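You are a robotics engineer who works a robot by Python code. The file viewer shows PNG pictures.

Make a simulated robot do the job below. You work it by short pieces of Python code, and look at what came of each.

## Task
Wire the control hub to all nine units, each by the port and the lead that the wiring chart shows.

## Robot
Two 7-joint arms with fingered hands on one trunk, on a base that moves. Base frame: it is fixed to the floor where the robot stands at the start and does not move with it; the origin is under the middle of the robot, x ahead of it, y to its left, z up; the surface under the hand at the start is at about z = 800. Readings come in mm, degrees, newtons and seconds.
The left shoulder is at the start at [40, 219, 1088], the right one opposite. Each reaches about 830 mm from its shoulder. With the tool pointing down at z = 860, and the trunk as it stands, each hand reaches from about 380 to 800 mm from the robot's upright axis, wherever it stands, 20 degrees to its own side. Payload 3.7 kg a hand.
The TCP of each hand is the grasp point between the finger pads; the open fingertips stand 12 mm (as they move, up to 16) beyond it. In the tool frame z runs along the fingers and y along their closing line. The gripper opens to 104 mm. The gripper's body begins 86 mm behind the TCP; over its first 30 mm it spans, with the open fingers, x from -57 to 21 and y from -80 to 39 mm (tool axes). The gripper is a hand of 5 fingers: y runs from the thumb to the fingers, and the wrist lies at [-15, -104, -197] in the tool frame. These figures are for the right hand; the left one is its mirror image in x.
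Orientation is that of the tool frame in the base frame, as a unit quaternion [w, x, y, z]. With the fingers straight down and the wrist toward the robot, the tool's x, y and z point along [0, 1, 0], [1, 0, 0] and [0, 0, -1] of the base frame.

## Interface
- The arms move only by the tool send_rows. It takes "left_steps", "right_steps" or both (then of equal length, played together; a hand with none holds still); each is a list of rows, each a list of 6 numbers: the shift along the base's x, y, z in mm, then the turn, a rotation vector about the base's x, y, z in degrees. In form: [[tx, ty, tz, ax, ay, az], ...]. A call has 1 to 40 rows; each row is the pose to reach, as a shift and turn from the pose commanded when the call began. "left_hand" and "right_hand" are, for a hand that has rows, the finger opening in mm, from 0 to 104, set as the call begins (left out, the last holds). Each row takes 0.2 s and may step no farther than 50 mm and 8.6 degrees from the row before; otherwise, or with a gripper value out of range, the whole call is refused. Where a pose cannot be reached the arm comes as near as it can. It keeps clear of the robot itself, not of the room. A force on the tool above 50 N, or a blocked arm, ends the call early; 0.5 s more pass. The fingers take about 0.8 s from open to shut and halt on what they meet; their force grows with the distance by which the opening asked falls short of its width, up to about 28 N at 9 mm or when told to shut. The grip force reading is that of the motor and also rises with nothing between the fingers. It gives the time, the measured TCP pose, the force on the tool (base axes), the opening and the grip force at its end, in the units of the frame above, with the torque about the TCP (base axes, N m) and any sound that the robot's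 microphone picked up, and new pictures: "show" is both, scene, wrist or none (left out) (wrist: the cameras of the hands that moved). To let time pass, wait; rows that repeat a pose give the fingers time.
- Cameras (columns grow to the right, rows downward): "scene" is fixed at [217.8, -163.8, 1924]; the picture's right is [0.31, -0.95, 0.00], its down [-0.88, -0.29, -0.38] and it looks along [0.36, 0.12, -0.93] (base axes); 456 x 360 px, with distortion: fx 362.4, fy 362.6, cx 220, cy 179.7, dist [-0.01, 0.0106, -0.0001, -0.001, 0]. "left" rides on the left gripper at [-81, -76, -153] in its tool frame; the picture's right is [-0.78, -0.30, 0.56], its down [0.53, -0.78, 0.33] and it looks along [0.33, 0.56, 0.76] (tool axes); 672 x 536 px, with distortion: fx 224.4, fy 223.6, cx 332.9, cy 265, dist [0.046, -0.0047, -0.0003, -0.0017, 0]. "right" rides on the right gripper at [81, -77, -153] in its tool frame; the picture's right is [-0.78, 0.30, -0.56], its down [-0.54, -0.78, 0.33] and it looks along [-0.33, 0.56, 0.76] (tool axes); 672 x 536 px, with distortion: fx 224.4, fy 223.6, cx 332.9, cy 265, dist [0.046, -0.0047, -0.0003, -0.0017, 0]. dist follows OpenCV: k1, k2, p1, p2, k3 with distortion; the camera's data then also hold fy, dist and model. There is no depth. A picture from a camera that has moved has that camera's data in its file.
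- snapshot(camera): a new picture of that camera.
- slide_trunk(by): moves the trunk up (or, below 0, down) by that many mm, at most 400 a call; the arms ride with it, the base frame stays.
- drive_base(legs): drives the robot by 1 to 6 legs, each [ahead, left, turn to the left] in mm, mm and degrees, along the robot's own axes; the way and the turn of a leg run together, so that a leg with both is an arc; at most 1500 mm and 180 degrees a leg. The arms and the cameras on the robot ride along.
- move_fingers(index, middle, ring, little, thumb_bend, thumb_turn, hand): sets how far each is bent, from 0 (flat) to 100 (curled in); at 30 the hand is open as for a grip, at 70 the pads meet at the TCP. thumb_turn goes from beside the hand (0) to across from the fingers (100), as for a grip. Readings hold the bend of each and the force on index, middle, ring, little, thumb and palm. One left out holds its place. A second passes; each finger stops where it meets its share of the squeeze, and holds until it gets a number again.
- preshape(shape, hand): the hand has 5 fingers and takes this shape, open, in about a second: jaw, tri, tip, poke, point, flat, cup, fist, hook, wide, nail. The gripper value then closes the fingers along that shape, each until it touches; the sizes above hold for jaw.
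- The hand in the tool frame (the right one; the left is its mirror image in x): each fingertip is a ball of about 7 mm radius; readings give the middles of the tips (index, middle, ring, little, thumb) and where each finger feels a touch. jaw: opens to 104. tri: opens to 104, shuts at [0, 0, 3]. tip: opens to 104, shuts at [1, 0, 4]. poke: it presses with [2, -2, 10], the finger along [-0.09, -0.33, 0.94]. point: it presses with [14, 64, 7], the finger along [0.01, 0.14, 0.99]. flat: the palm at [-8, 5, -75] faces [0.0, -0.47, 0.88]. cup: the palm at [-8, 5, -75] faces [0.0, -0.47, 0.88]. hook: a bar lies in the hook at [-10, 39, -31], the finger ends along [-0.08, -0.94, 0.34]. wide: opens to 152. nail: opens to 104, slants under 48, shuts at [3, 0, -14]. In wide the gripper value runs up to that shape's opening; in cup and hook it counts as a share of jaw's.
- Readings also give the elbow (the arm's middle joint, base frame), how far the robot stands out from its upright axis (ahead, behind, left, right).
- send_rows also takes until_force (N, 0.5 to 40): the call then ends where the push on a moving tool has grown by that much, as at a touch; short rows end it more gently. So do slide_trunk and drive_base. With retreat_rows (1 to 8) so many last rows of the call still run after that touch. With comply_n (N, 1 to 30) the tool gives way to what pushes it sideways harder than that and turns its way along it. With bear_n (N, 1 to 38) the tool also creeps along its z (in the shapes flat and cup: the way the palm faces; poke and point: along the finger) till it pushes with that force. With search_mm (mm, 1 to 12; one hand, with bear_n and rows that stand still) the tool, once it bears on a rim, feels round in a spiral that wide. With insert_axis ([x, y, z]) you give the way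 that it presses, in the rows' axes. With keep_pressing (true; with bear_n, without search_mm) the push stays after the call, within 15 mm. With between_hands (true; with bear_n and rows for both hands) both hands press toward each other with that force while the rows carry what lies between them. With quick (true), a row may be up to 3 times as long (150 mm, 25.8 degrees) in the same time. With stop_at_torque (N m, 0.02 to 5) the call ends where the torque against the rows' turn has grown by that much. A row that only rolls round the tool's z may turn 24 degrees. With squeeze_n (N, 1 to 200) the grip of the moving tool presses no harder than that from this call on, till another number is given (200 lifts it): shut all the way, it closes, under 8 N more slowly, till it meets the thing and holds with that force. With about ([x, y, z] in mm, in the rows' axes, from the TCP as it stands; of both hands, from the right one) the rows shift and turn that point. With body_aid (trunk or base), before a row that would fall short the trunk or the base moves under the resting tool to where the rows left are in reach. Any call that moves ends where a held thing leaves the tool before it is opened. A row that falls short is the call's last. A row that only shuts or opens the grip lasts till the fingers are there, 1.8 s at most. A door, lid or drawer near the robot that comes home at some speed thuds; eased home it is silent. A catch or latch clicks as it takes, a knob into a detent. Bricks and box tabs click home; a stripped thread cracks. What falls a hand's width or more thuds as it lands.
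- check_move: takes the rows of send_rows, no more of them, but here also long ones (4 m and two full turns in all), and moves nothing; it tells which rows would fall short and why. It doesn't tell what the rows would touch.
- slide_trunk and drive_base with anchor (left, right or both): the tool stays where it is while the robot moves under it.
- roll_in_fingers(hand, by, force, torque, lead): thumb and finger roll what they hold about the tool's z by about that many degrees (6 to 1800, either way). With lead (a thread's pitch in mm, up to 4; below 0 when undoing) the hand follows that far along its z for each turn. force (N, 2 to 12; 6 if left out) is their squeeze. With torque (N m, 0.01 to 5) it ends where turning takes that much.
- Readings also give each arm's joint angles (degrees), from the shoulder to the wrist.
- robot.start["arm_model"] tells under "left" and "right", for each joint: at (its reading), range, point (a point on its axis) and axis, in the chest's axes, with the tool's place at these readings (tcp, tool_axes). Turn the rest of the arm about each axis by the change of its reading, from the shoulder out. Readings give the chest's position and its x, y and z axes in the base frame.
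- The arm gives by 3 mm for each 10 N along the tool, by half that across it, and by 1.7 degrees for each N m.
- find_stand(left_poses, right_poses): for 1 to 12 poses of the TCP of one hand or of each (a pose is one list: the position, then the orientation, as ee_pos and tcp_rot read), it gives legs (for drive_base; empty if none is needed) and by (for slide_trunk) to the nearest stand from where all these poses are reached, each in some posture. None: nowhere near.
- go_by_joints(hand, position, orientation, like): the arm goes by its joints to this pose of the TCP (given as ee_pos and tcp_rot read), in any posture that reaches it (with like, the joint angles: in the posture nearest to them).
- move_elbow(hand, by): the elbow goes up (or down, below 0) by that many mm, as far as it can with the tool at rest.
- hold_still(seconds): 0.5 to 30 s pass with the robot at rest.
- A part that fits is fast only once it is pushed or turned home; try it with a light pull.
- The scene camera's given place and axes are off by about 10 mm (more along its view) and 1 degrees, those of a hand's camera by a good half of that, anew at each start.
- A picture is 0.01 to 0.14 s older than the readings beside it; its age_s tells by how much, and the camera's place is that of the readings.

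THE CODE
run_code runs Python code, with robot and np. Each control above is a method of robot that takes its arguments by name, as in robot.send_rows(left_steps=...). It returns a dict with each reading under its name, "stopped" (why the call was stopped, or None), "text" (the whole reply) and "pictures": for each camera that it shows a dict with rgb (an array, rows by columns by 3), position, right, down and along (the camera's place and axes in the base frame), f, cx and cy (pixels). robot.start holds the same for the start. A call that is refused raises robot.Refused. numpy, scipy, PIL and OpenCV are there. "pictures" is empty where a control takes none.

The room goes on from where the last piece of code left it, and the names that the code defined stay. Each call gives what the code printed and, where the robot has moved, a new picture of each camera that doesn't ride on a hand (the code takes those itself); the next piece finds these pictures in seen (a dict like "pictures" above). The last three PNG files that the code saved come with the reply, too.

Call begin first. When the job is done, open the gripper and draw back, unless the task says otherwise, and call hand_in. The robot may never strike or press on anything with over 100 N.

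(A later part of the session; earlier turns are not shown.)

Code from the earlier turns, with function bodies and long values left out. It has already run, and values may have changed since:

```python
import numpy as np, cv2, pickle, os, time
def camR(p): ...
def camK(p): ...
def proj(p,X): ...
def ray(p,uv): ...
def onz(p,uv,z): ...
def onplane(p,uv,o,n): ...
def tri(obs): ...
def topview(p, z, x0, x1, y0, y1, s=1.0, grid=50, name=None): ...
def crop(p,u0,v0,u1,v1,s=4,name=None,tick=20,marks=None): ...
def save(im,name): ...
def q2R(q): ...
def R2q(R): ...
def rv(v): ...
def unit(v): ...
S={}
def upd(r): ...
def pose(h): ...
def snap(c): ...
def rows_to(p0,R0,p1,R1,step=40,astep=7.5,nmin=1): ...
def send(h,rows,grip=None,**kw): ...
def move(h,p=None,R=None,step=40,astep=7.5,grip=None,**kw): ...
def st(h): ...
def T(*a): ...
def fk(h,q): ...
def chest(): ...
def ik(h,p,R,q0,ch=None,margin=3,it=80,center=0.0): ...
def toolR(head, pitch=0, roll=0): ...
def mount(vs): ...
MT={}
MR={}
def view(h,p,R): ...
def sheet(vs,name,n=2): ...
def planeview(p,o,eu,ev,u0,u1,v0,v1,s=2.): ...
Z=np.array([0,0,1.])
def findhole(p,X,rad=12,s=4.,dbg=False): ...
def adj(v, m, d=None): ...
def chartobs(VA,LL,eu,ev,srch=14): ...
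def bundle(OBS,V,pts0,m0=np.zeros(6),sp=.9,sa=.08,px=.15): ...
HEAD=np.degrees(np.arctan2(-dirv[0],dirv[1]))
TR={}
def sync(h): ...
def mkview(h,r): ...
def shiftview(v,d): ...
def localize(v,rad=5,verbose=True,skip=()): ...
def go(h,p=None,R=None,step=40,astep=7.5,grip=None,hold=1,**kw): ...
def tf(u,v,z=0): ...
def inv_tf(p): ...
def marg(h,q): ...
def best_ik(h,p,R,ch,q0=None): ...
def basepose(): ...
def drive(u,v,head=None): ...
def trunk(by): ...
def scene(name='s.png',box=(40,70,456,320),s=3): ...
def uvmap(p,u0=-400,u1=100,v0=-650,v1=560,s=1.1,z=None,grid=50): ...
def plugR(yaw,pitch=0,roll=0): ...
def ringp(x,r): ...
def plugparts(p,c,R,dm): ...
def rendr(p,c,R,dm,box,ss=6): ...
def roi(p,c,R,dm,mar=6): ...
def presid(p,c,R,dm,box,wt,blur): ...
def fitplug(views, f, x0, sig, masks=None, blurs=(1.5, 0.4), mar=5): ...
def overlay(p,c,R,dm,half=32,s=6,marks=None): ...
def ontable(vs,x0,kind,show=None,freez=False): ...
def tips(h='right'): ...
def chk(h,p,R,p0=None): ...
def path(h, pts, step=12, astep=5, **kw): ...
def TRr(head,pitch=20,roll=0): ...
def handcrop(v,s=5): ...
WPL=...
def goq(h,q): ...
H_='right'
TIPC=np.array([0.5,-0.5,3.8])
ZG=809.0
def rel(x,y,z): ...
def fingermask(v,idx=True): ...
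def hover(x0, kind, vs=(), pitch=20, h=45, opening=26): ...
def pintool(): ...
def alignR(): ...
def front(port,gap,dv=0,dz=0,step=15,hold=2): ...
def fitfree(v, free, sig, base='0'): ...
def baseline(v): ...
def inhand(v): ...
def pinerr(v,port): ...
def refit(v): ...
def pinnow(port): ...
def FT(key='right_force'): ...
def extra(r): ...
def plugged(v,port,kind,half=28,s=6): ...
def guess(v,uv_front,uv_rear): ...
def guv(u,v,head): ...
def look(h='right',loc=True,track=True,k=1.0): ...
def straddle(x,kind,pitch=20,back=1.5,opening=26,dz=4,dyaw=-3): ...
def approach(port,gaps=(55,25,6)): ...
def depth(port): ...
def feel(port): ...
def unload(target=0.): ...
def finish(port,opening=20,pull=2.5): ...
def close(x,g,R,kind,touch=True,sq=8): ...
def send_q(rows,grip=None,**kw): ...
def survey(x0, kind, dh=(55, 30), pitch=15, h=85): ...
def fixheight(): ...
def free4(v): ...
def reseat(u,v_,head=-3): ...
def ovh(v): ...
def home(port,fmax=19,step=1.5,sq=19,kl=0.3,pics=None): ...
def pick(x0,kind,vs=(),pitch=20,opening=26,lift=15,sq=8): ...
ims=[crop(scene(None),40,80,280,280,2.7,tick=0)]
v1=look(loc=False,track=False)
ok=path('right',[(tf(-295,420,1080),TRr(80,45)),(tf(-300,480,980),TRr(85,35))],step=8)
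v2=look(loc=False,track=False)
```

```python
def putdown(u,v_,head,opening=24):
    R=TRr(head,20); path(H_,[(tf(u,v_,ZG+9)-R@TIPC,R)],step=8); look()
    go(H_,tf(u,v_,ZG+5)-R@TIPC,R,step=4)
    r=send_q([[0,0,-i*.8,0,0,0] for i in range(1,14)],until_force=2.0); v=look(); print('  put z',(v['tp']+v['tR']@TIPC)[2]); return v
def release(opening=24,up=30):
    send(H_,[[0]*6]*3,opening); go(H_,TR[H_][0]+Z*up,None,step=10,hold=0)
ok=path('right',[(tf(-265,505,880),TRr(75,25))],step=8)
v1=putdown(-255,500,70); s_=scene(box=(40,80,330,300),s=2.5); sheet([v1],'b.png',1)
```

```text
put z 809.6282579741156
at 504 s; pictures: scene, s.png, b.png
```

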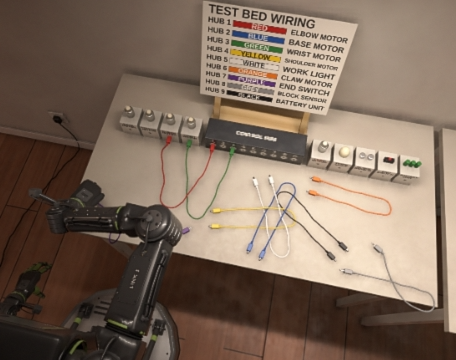

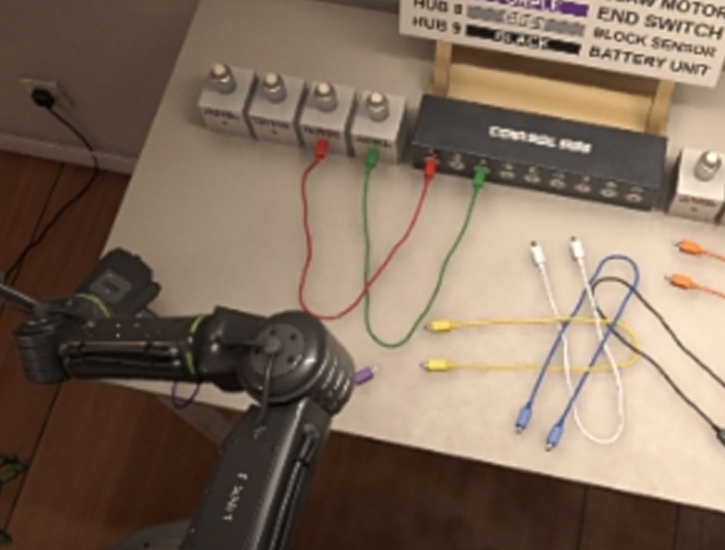

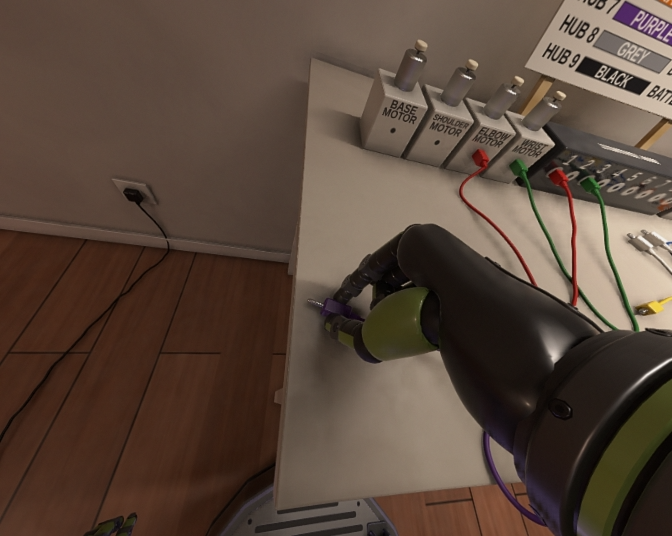

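```python
release()
go('right',tf(-280,200,960),TRr(100,15)); va=look()
drive(-740,90)
save(uvmap(scene(None),-420,30,-300,560,1.3),'b.png')
x,ims,vs=survey(guv(-322,-85,166),'barrel'); sheet(ims,'a.png',4)
ok=pick(x[:3],'barrel',vs,sq=12); print(ok); st('right')
```

```text
base [-737.87   86.98] 6.8
  plug [ 464.18 -205.14  170.72  806.03] err 6.7
  plug [ 463.66 -205.    170.93  805.59] err 7.6
  straddle: plug moved by [-0.71 -0.16] err 8.5 hand off [-2.04 -0.42 -0.27] ff [0.0, 0.1, 0.0, 0.1, 0.0, 0.1]
  touch z 808.6 ff [0.3, 0.0, 0.0, 0.1, 0.4, 0.0]
  closed w 8.4 ff [11.6, 0.0, 0.0, 0.0, 11.6, 0.0] plug [ 463.01 -206.38  175.74] in tool [ 0.95 -1.82  6.98] [ 0.93 -0.14  0.34] err 9.5 tips (array([1.4, 8.8, 3.7]), array([ -0.3, -12.7,   2. ]))
  height fix -0.2
  baseline [-0.14 -0.05 -3.25] 9.6 c [ 0.75 -1.57  7.08] axis [ 0.94 -0.08  0.34] off-normal deg 1.0 -2.9
True
right t 524.7 pos [467.8, -206.6, 828.6] q [-0.174, 0.106, 0.979, 0.017] F [0.4, 0.5, 0.3] w 8.4 gf 11.8 ff [11.5, 0.0, 0.0, 0.0, 11.5, 0.0] J [86.5, 56.0, -102.5, 96.0, 126.9, -55.8, -41.2]
at 525 s; pictures: scene, b.png, a.png, p.png
```

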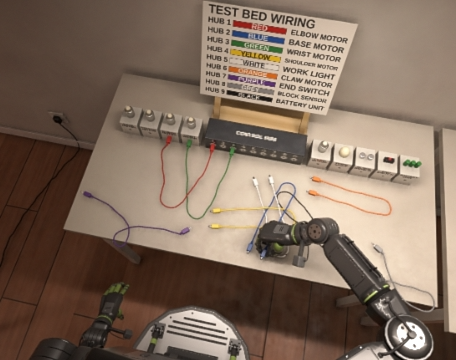

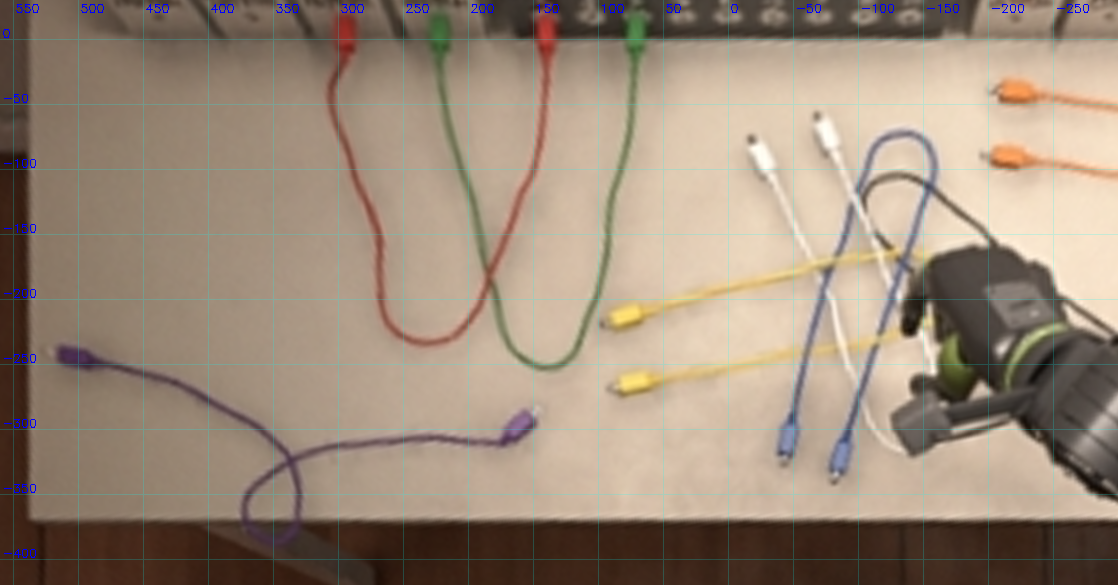

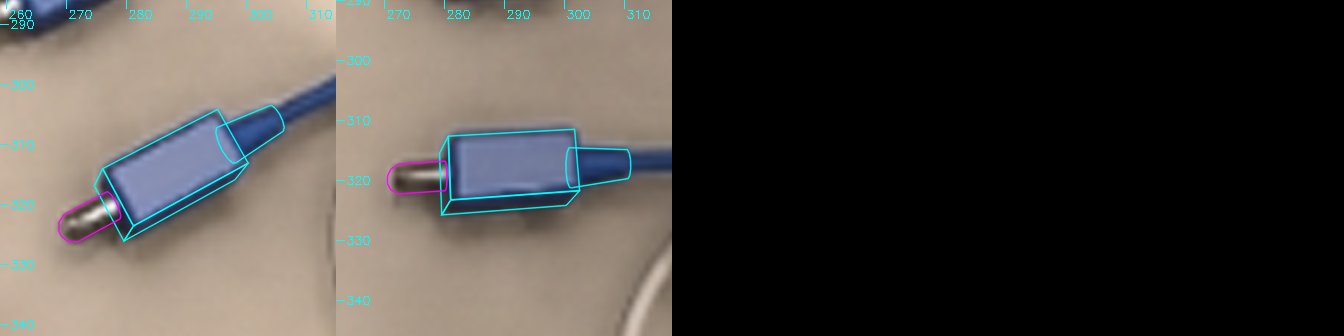

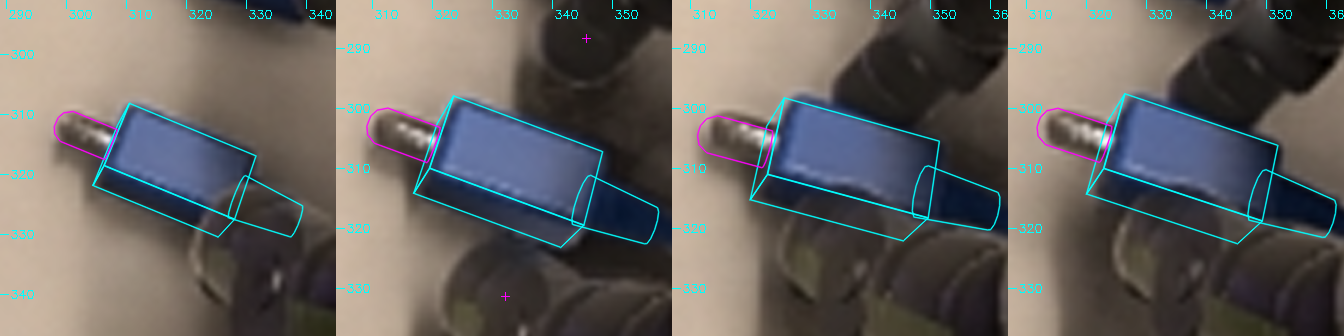

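```python
def pair(box=(180,130,370,300),s=3.15):
    a=crop(scene(None),*box,s,tick=0); v=look(loc=False,track=False); b=v['rgb'][:,:,:]
    H=max(a.shape[0],b.shape[0]); pad=lambda x: np.pad(x,((0,H-x.shape[0]),(0,0),(0,0)))
    return np.hstack([pad(a),pad(b)])
ok=path('right',[(tf(-280,-105,930),TRr(135,35)),(tf(-210,-110,1040),TRr(95,50))],step=10,until_force=3)
ims=[pair()]
if ok: ok=path('right',[(tf(-140,-90,1140),TRr(70,55))],step=10,until_force=3)
ims.append(pair()); sheet(ims,'a.png',1); st('right')
```

```text
right t 542.5 pos [644.2, -187.7, 1140.1] q [-0.283, 0.698, 0.55, 0.361] F [-0.8, 1.3, -0.5] w 7.9 gf 12.2 ff [11.0, 0.1, 0.0, 0.1, 10.9, 0.0] J [129.7, 54.8, -118.2, 98.2, 92.9, -31.8, 88.6]
at 543 s; pictures: scene, a.png
```

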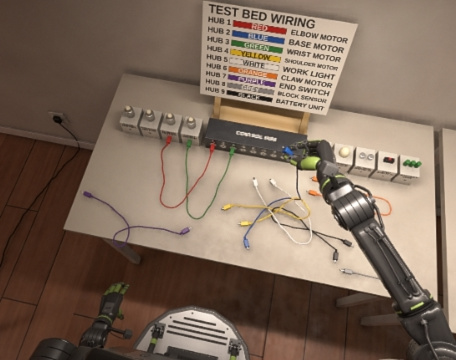

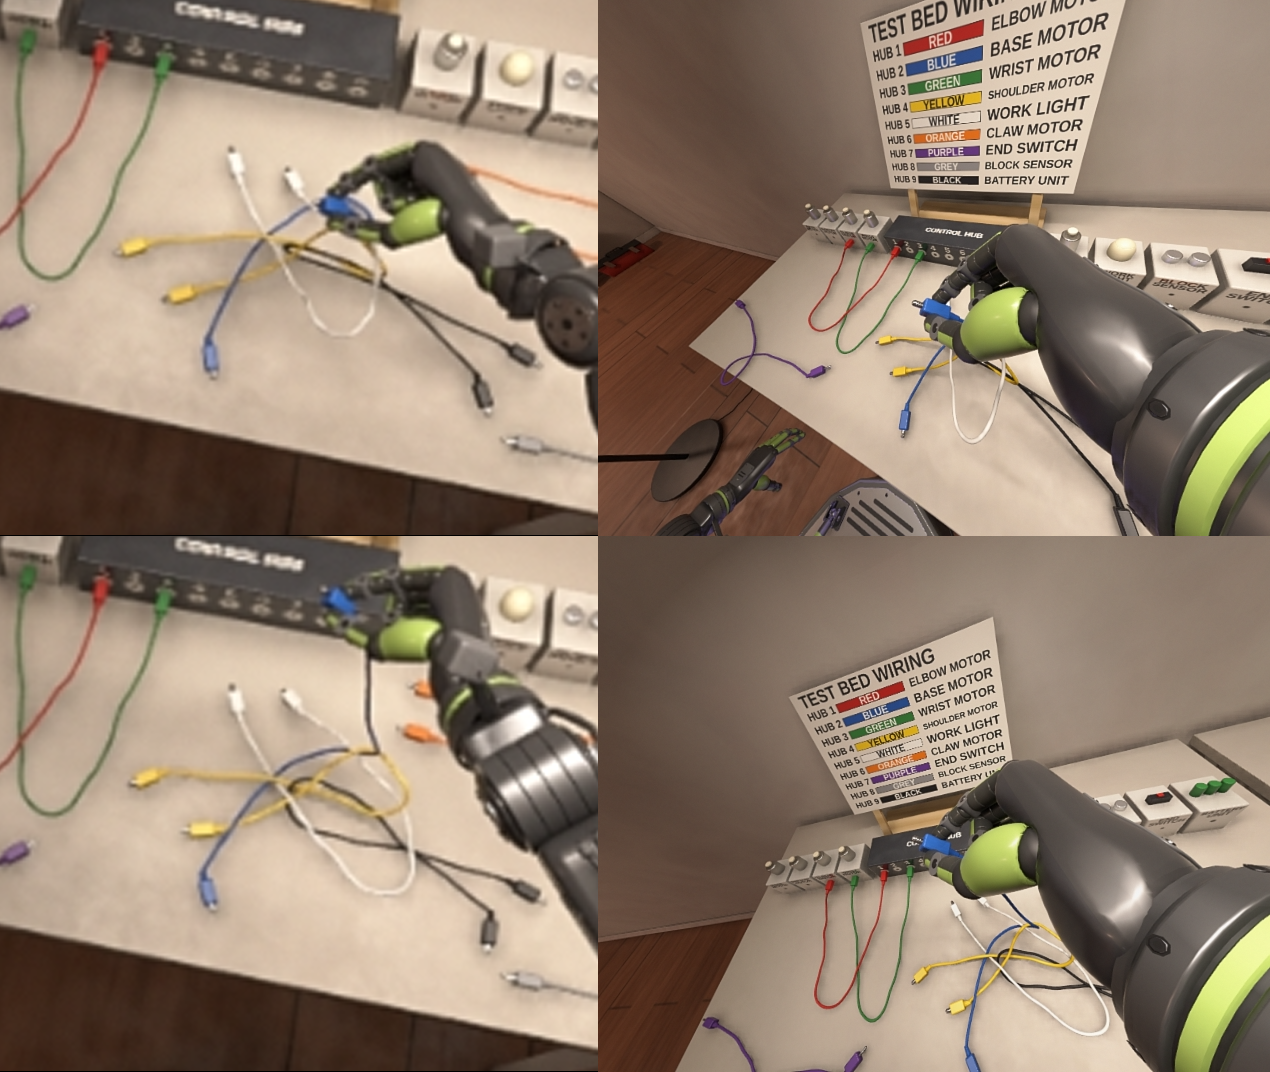

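```python
v=look(loc=False,track=False); ims=[crop(v,295,330,530,536,2.8,tick=0)]
ok=path('right',[(tf(-130,-60,1220),TRr(65,55))],step=10,until_force=3)
v=look(loc=False,track=False); ims.append(crop(v,295,330,530,536,2.8,tick=0)); sheet(ims,'a.png',2); save(pair(),'b.png')
```

```text
at 549 s; pictures: scene, a.png, b.png
```

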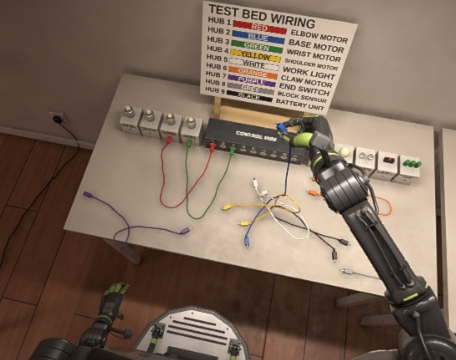

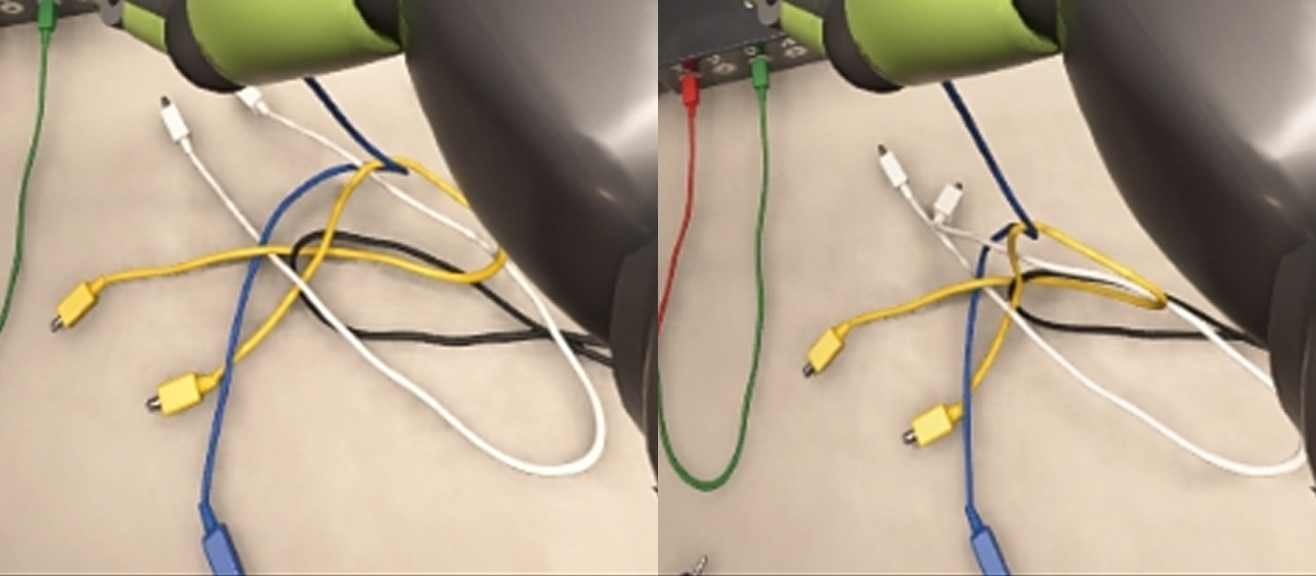

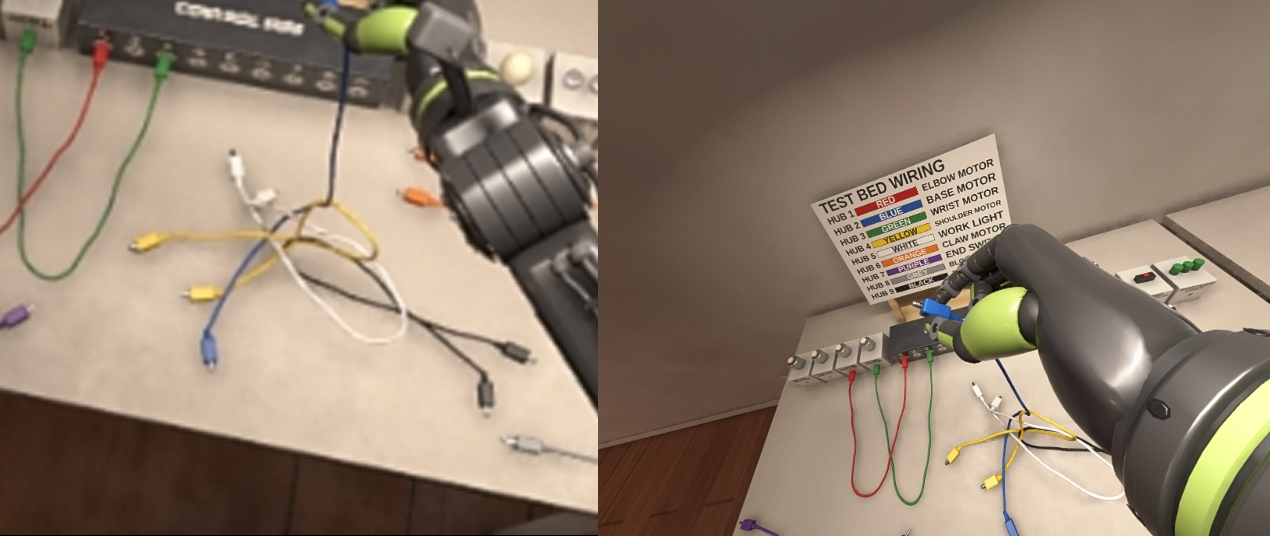

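```python
ok=path('right',[(tf(-160,-60,1320),TRr(65,58))],step=10,until_force=3)
ims=[pair()]
if ok: ok=path('right',[(tf(-190,-60,1410),TRr(65,60))],step=10,until_force=3)
ims.append(pair()); sheet(ims,'a.png',1); st('right'); print(S['right_mean force'] if 'right_mean force' in S else '')
```

```text
right t 559.7 pos [591.4, -164.7, 1410.5] q [-0.291, 0.703, 0.507, 0.404] F [-0.2, 0.3, -0.3] w 8.3 gf 11.7 ff [11.2, 0.0, 0.0, 0.1, 11.2, 0.0] J [147.5, 38.6, -104.2, 71.3, 111.6, -60.3, 85.3]
[0.12, -0.02, 0.09]
at 561 s; pictures: scene, a.png
```

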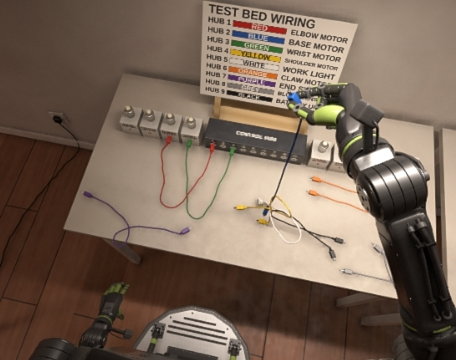

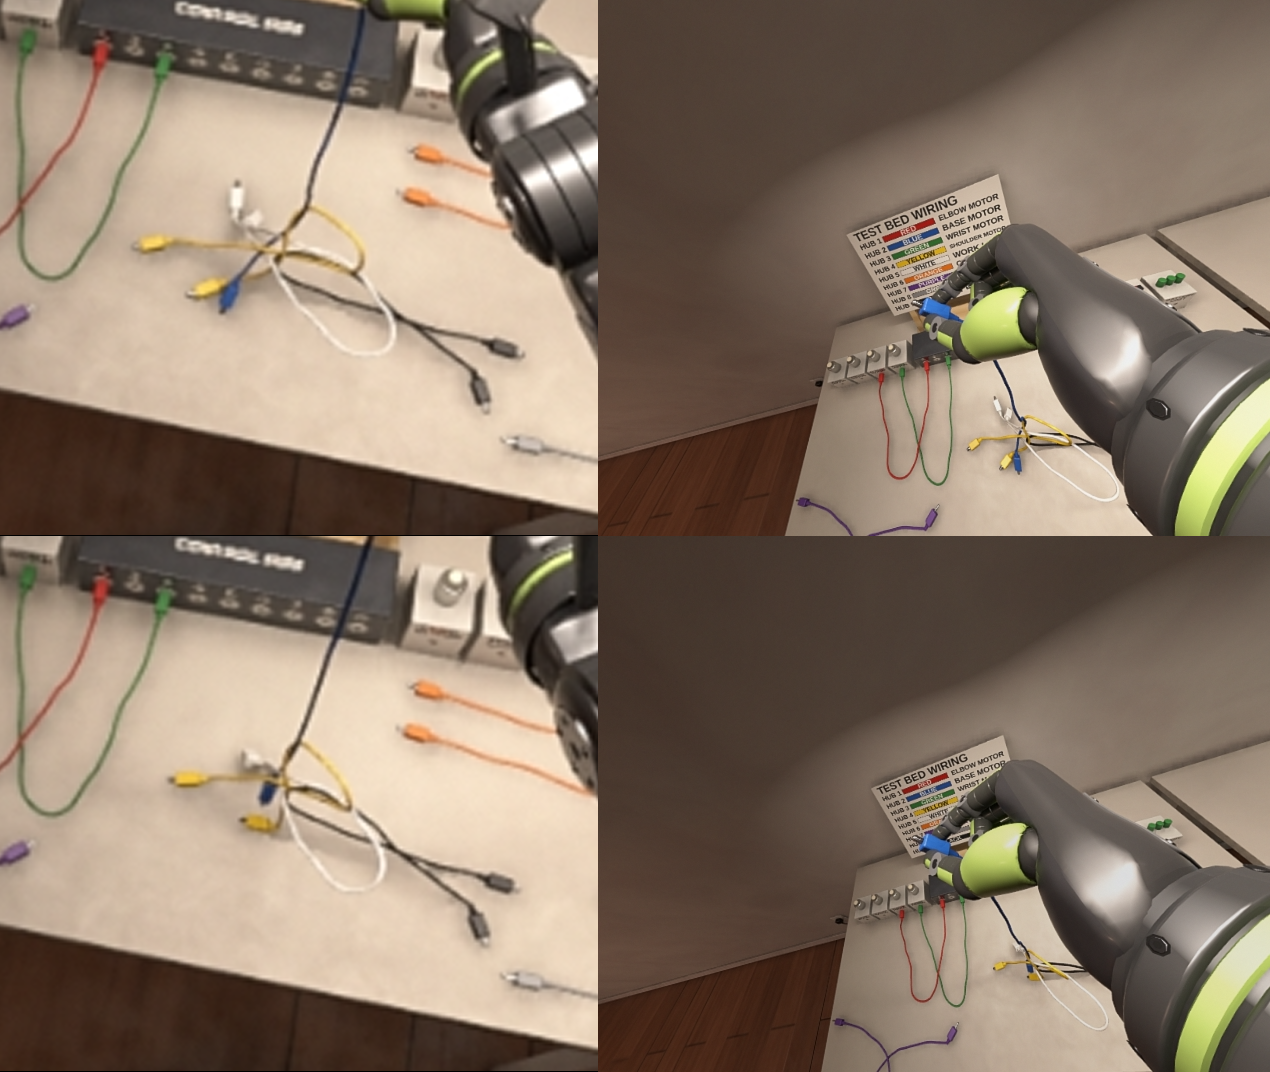

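```python
v=look(loc=False,track=False); s_=scene(None)
sheet([crop(v,315,385,445,500,5,tick=10),crop(s_,228,180,319,260.5,7.143,tick=10)[:575,:650]],'a.png',2)
```

```text
at 566 s; pictures: a.png
```

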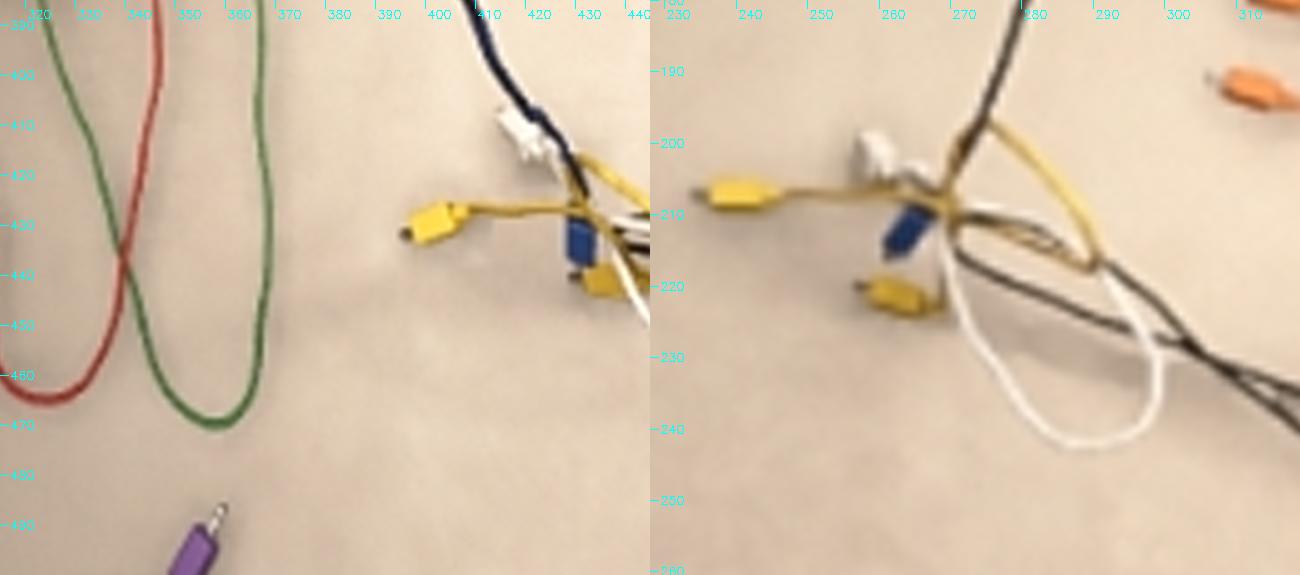

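```python
def zoom2():
    v=look(loc=False,track=False); s_=scene(None)
    return np.hstack([crop(v,370,375,530,505,4,tick=0),crop(s_,220,165,348,269,5,tick=0)])
rows=[]
for i in range(8): rows+= [[0,0,5*i+22,0,0,0],[0,0,5*i-8,0,0,0]]
rows+=[[0,0,40,0,0,0]]*3
r=send('right',rows); TR['right']=(TR['right'][0]+Z*40,TR['right'][1])
sheet([zoom2()],'a.png',1); st('right'); print(S['right_mean force'],extra(r))
```

```text
right t 573.5 pos [592.6, -165.8, 1449.2] q [-0.291, 0.703, 0.507, 0.404] F [0.3, -0.2, 0.0] w 7.8 gf 12.0 ff [10.6, 0.0, 0.1, 0.0, 10.6, 0.0] J [148.2, 32.7, -102.4, 59.0, 115.0, -65.5, 79.6]
[-0.16, -0.42, -0.4] []
at 575 s; pictures: scene, a.png
```

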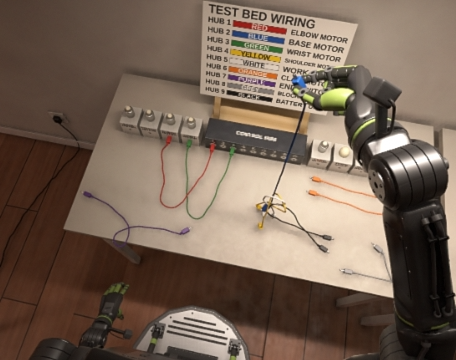

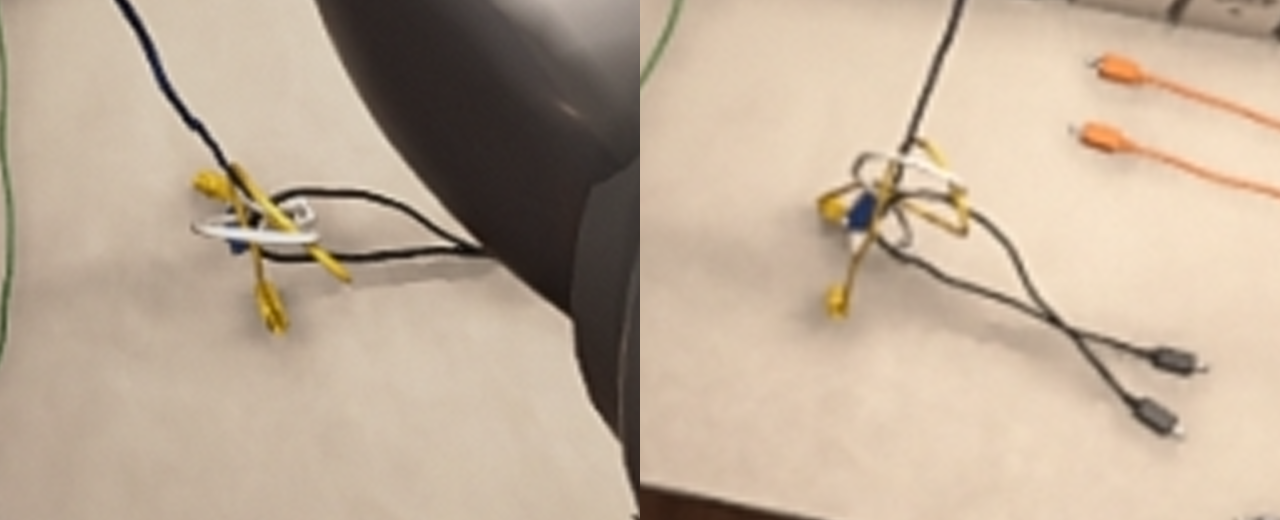

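```python
b,h=basepose(); Rb=rv([0,0,h]); print('lamp rel',Rb.T@(np.array([-220,1020,0])-b),'table corner rel',Rb.T@(tf(-370,535)-b))
for q in WPL[::-1][1:]:
    r=goq('left',q)
    if r['stopped']: break
st('left'); print(inv_tf(pose('left')[0]))
```

```text
lamp rel [-119.94 1123.3     0.  ] table corner rel [370.03 446.35   0.  ]
None [-40.7, 44.7, 0.8, 65.7, 14.0, -0.1, 5.9] [-0.1, -0.6, -0.5]
None [-31.8, 80.1, 1.7, 55.3, 13.9, -0.1, 6.5] [-0.1, 0.0, 0.1]
None [10.4, 105.8, -26.1, 50.4, 31.1, -19.9, 10.0] [0.0, 0.8, 0.2]
None [57.8, 100.7, -53.9, 80.2, 50.4, -39.2, 40.4] [0.1, 0.6, 0.1]
None [98.6, 54.8, -66.8, 104.8, 70.0, -72.1, 79.0] [0.3, -0.3, 0.4]
left t 592.7 pos [568.6, 175.4, 1138.7] q [0.288, 0.53, 0.791, -0.098] F [0.3, -0.3, 0.4] w 103.7 gf 0.0 ff [0.1, 0.0, 0.0, 0.1, 0.1, 0.1] J [98.6, 54.8, -66.8, 104.8, 70.0, -72.1, 79.0]
[-175.7   280.86 1138.7 ]
at 593 s; pictures: scene
```

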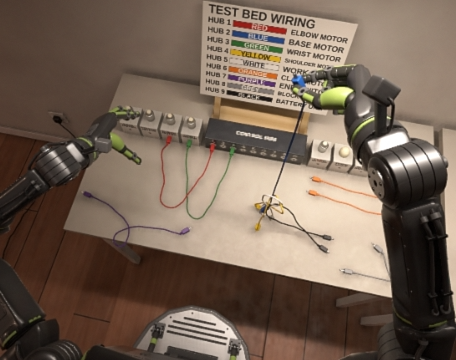

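```python
def toolL(head,pitch=0,roll=0): return np.diag([1,-1,1.])@toolR(-head,pitch,roll)@np.diag([-1,1,1.])
def TLr(head,pitch=20,roll=0): return toolL(HEAD+head,pitch,roll)
robot.preshape(shape='tip',hand='left'); send('left',[[0]*6]*3,26); sync('left')
tg=tf(-200,-75,890)
cands=[(tf(-250,50,900),TLr(-85,0,-35)),(tf(-200,60,900),TLr(-120,0,-30)),(tf(-130,40,900),TLr(-140,0,-25)),(tf(-180,60,920),TLr(-100,10,-10)),(tf(-230,30,880),TLr(-90,0,-15))]
for p,R in cands:
    c=p+R@MT['left']; al=R@MR['left'][:,2]; mg,q,pts=best_ik('left',p,R,chest(),S['left_joint angles'])
    print(int(mg),q.round(),'cam',inv_tf(c).round(),'dist',np.linalg.norm(tg-c).round(),'off',np.degrees(np.arccos(unit(tg-c)@al)).round(),'elbow',inv_tf(pts[3]).round(),'wrist',inv_tf(pts[5]).round(),chk('left',p,R)[:60])
```

```text
20 [ 34.  -1. -60. 112. -36. -95.  53.] cam [-393.  -45.  981.] dist 216.0 off 33.0 elbow [-513.  286.  842.] wrist [-449.   48. 1002.] every row is in reach
32 [ 64.  29. -75. 111.  15. -56.  61.] cam [-365.   61.  994.] dist 238.0 off 28.0 elbow [-438.  447.  979.] wrist [-356.  168. 1019.] every row is in reach
46 [ 72.  23. -75.  83.  63. -34.  11.] cam [-280.   90. 1006.] dist 217.0 off 32.0 elbow [-411.  418. 1015.] wrist [-233.  186. 1035.] every row is in reach
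44 [ 81.  22. -81.  98.  43. -70.  73.] cam [-292.   25. 1069.] dist 225.0 off 35.0 elbow [-398.  408. 1057.] wrist [-306.  132. 1091.] every row is in reach
24 [ 85.   9. -95. 102.  32. -90.  96.] cam [-344.  -52. 1008.] dist 188.0 off 26.0 elbow [-382.  337. 1069.] wrist [-382.   45. 1044.] every row is in reach
at 603 s; pictures: scene
```

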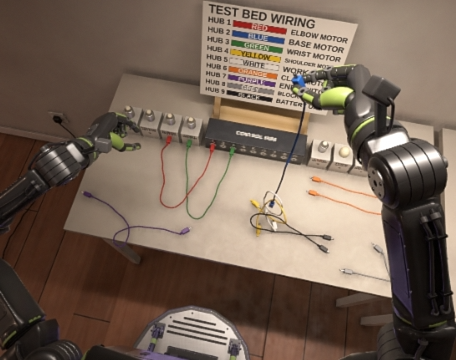

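```python
VL=[]
def lview(p,R,via=None):
    go('left',p,R,step=30,hold=2); r=robot.snapshot(camera='left'); v=dict(r['pictures']['left']); v['cam']='left'; upd(robot.hold_still(seconds=.5)); v['tp'],v['tR']=pose('left'); VL.append(v); return v
go('left',tf(-200,120,1000),TLr(-100,10,-20))
for i in [2,1,4]: lview(*cands[i])
def zoomat(v,X,half=90,s=3.6):
    u,w=proj(v,X); return crop(v,u-half,w-half,u+half,w+half,s,tick=0)
sheet([zoomat(v,tg,110,3) for v in VL]+[zoomat(look(loc=False,track=False),tg,55,6)],'a.png',2)
```

```text
Traceback (most recent call last):
  File "code76", line 9, in <module>
    sheet([zoomat(v,tg,110,3) for v in VL]+[zoomat(look(loc=False,track=False),tg,55,6)],'a.png',2)
    ~~~~~^^^^^^^^^^^^^^^^^^^^^^^^^^^^^^^^^^^^^^^^^^^^^^^^^^^^^^^^^^^^^^^^^^^^^^^^^^^^^^^^^^^^^^^^^^
  File "code7", line 15, in sheet
    save(np.vstack([np.hstack(ims[i:i+n]) for i in range(0,len(ims),n)]),name)
                    ~~~~~~~~~^^^^^^^^^^^^
ValueError: all the input array dimensions except for the concatenation axis must match exactly, but along dimension 0, the array at index 0 has size 659 and the array at index 1 has size 660
at 613 s; pictures: scene
```

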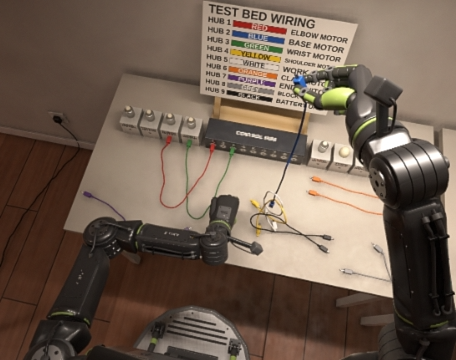

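```python
def sheet(vs,name,n=2):
    ims=[v['rgb'] if isinstance(v,dict) else v for v in vs]
    H=max(i.shape[0] for i in ims); W_=max(i.shape[1] for i in ims); n=min(n,len(ims))
    ims=[np.pad(i,((0,H-i.shape[0]),(0,W_-i.shape[1]),(0,0))) for i in ims]
    while len(ims)%n: ims.append(np.zeros_like(ims[0]))
    save(np.vstack([np.hstack(ims[i:i+n]) for i in range(0,len(ims),n)]),name)
sheet([zoomat(v,tg-Z*20,110,3) for v in VL]+[zoomat(look(loc=False,track=False),tg,55,6)],'a.png',2)
```

```text
at 613 s; pictures: a.png
```

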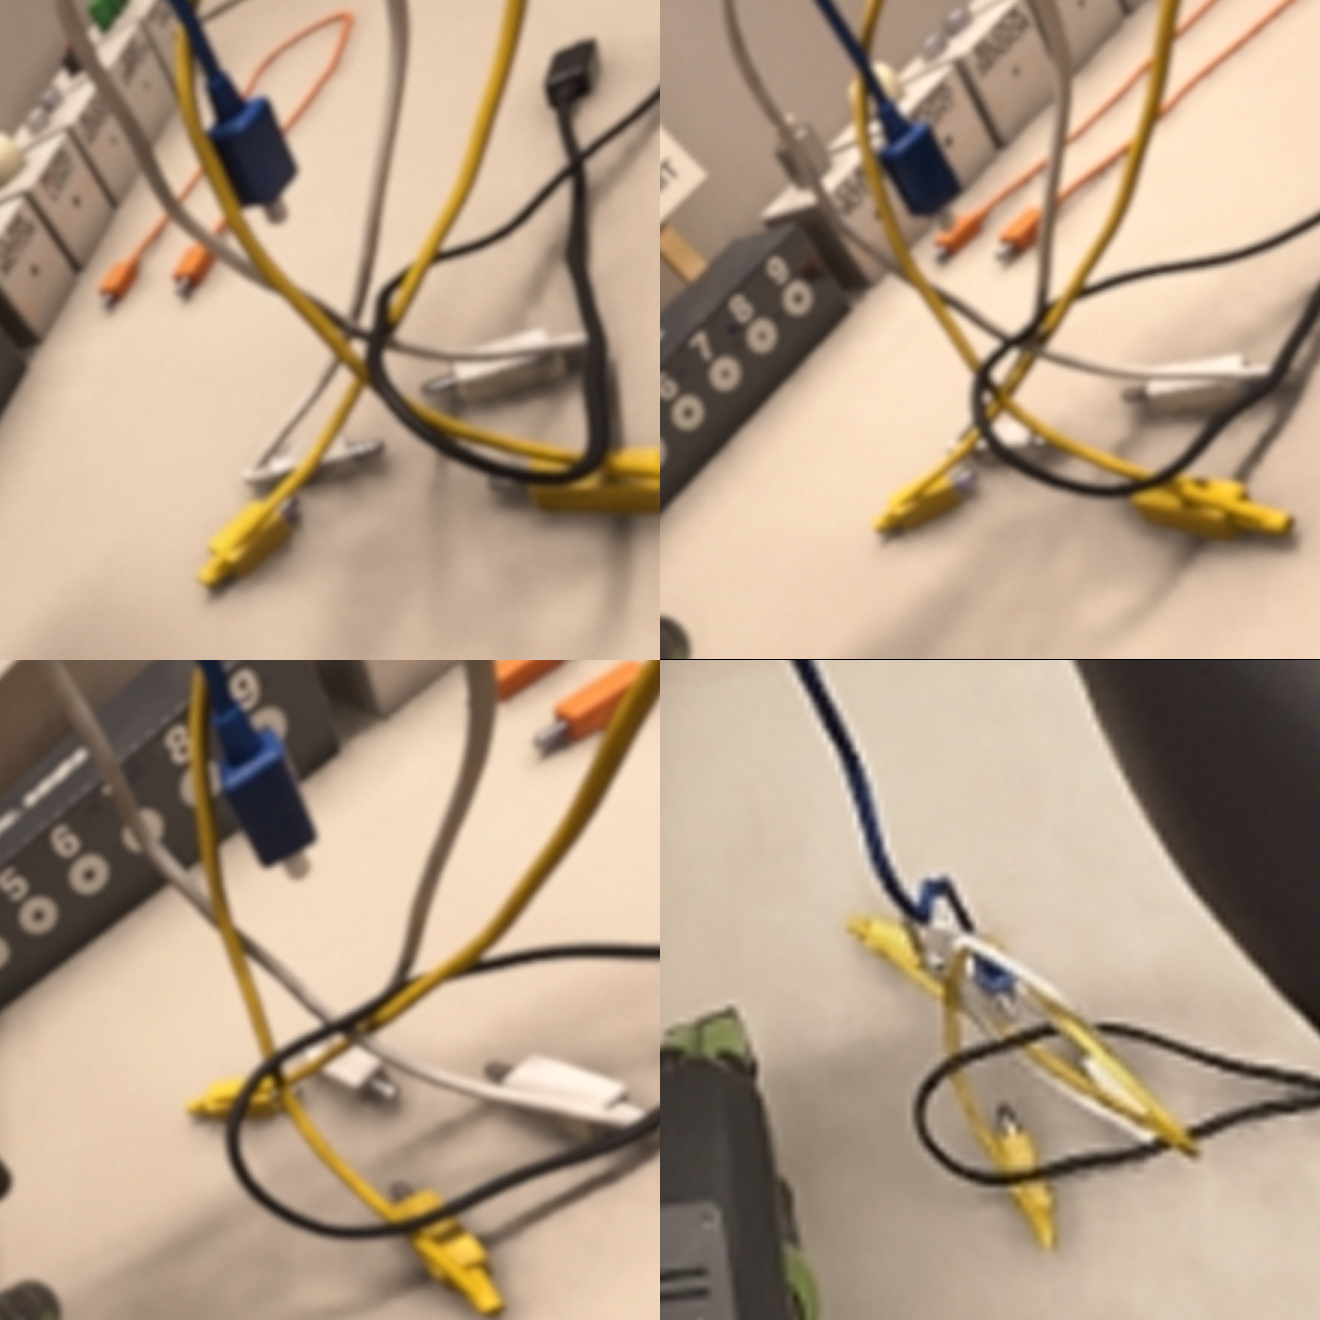

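```python
v1=lview(tf(-230,50,1000),TLr(-90,0,-25)); v2=lview(tf(-150,50,1000),TLr(-135,0,-30))
sheet([zoomat(v,tf(-200,-75,940),165,2) for v in (v1,v2)],'a.png',2)
```

```text
at 618 s; pictures: scene, a.png
```

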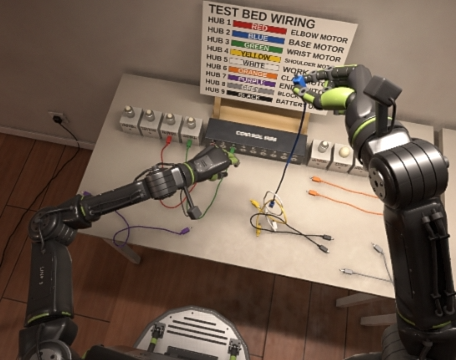

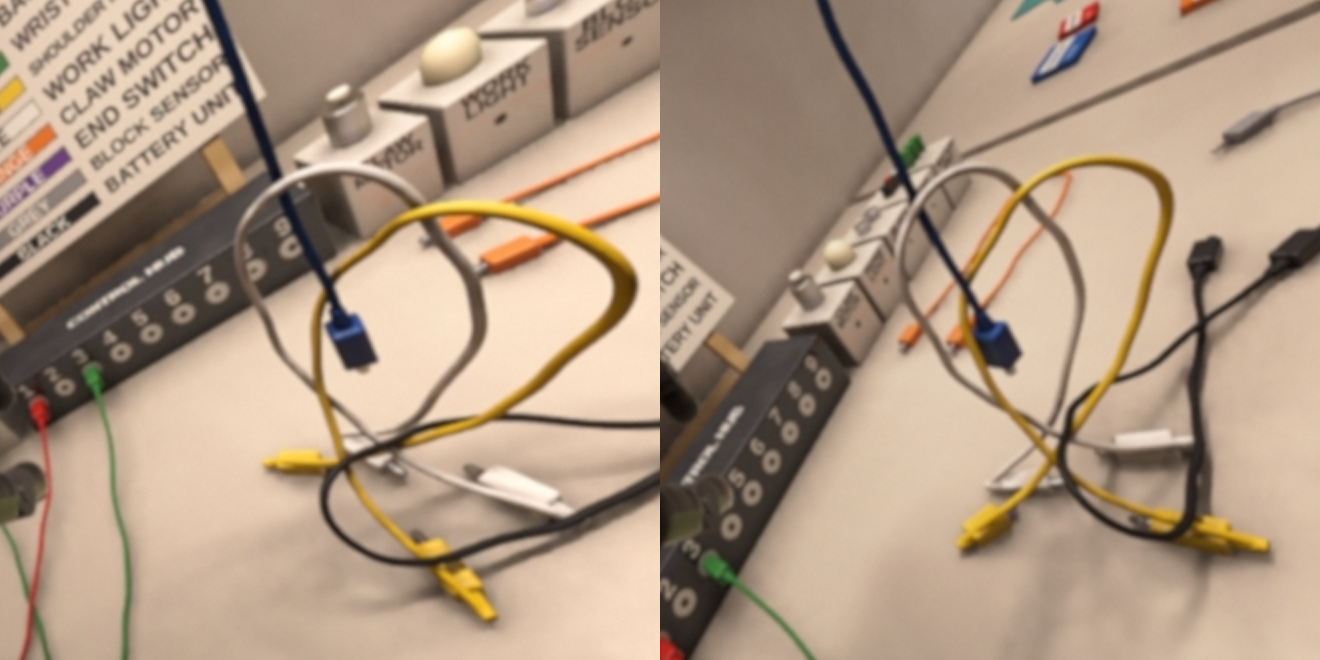

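```python
ims=[]
def lz(X=None,half=165,s=1.35):
    v=look('left',loc=False,track=False); return zoomat(v,tf(-200,-75,940) if X is None else X,half,s)
for i in range(3):
    go('right',TR['right'][0]+Z*25,None,step=5,hold=3); ims.append(lz())
sheet(ims,'a.png',3); st('right')
```

```text
right t 626.1 pos [594.2, -164.8, 1526.2] q [-0.291, 0.703, 0.507, 0.404] F [-0.1, -0.2, -0.5] w 8.3 gf 12.8 ff [11.8, 0.0, 0.1, 0.0, 11.9, 0.1] J [147.7, 10.0, -98.8, 11.7, 120.3, -81.6, 59.1]
at 627 s; pictures: scene, a.png
```

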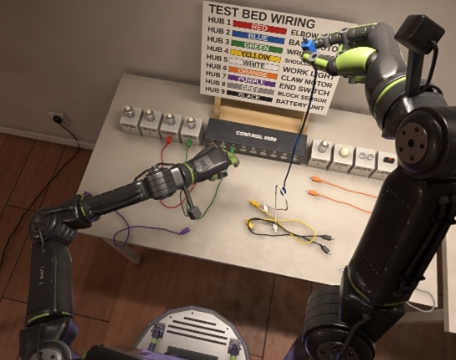

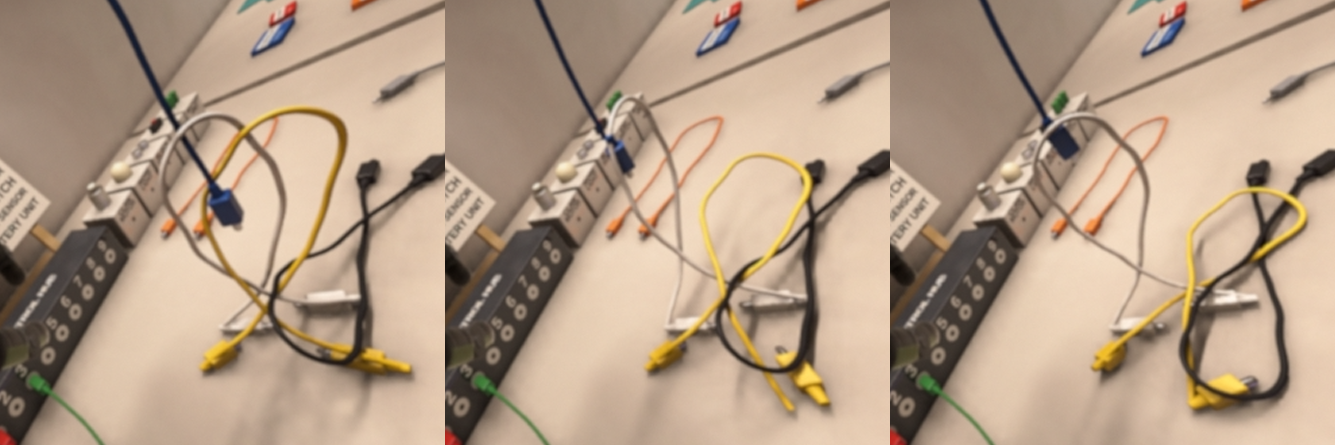

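```python
trunk(50); upd(robot.hold_still(seconds=3)); ims=[lz(s=2)]
upd(robot.hold_still(seconds=3)); ims.append(lz(s=2)); sheet(ims,'a.png',2); st('right')
```

```text
right t 636.5 pos [593.4, -164.4, 1576.0] q [-0.292, 0.704, 0.506, 0.404] F [-0.1, -0.2, -0.4] w 6.4 gf 12.1 ff [11.6, 0.2, 0.1, 0.0, 11.5, 0.0] J [147.8, 10.0, -99.0, 11.9, 120.5, -81.6, 59.2]
at 636 s; pictures: scene, a.png
```

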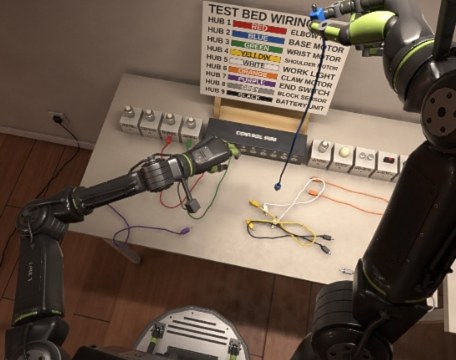

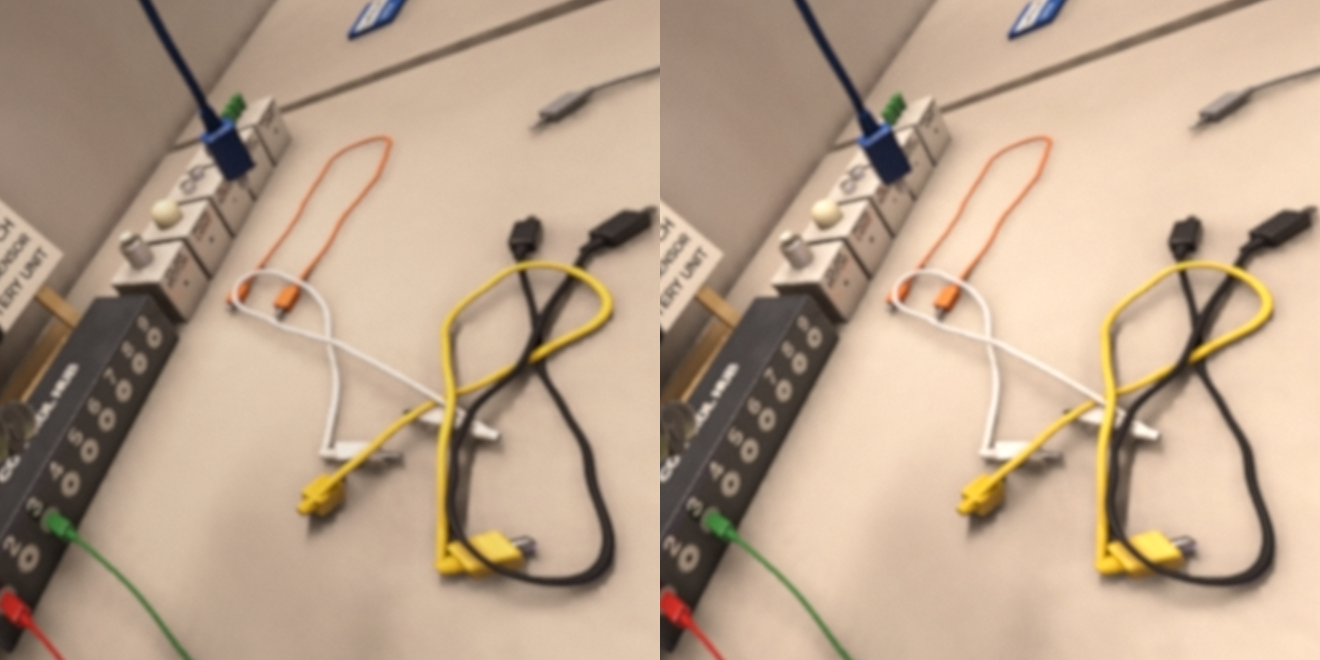

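```python
go('left',tf(-200,200,1120),TLr(-100,10,-25))
QL=[100,62,-70,105,70,-70,80]
goq('left',QL)
go('right',tf(-190,-60,1460),TRr(65,60),step=10)
trunk(-50)
v=look(loc=False,track=False); print(tips(),S['right_width']); sheet([ovh(v),zoomat(v,tf(-190,-150,805),90,3.7)],'a.png',2); st('right'); st('left')
```

```text
None [107.8, 62.8, -79.7, 104.8, 72.6, -66.8, 81.2] [0.3, -0.2, -0.9]
(array([ 1.3, 10.1,  3.7]), array([  0.4, -13. ,   3.3])) 6.5
right t 646.0 pos [590.5, -163.8, 1412.3] q [-0.291, 0.702, 0.507, 0.407] F [-0.4, 0.3, 0.0] w 6.5 gf 11.9 ff [11.9, 0.1, 0.1, 0.0, 12.0, 0.0] J [148.8, 38.7, -105.6, 71.9, 112.5, -59.5, 85.4]
left t 646.0 pos [562.8, 236.0, 1139.3] q [0.302, 0.48, 0.819, -0.087] F [0.6, 0.7, -1.0] w 25.9 gf 0.1 ff [0.1, 0.1, 0.0, 0.0, 0.1, 0.0] J [108.1, 62.9, -80.0, 105.0, 72.3, -66.4, 81.5]
at 647 s; pictures: scene, a.png
```

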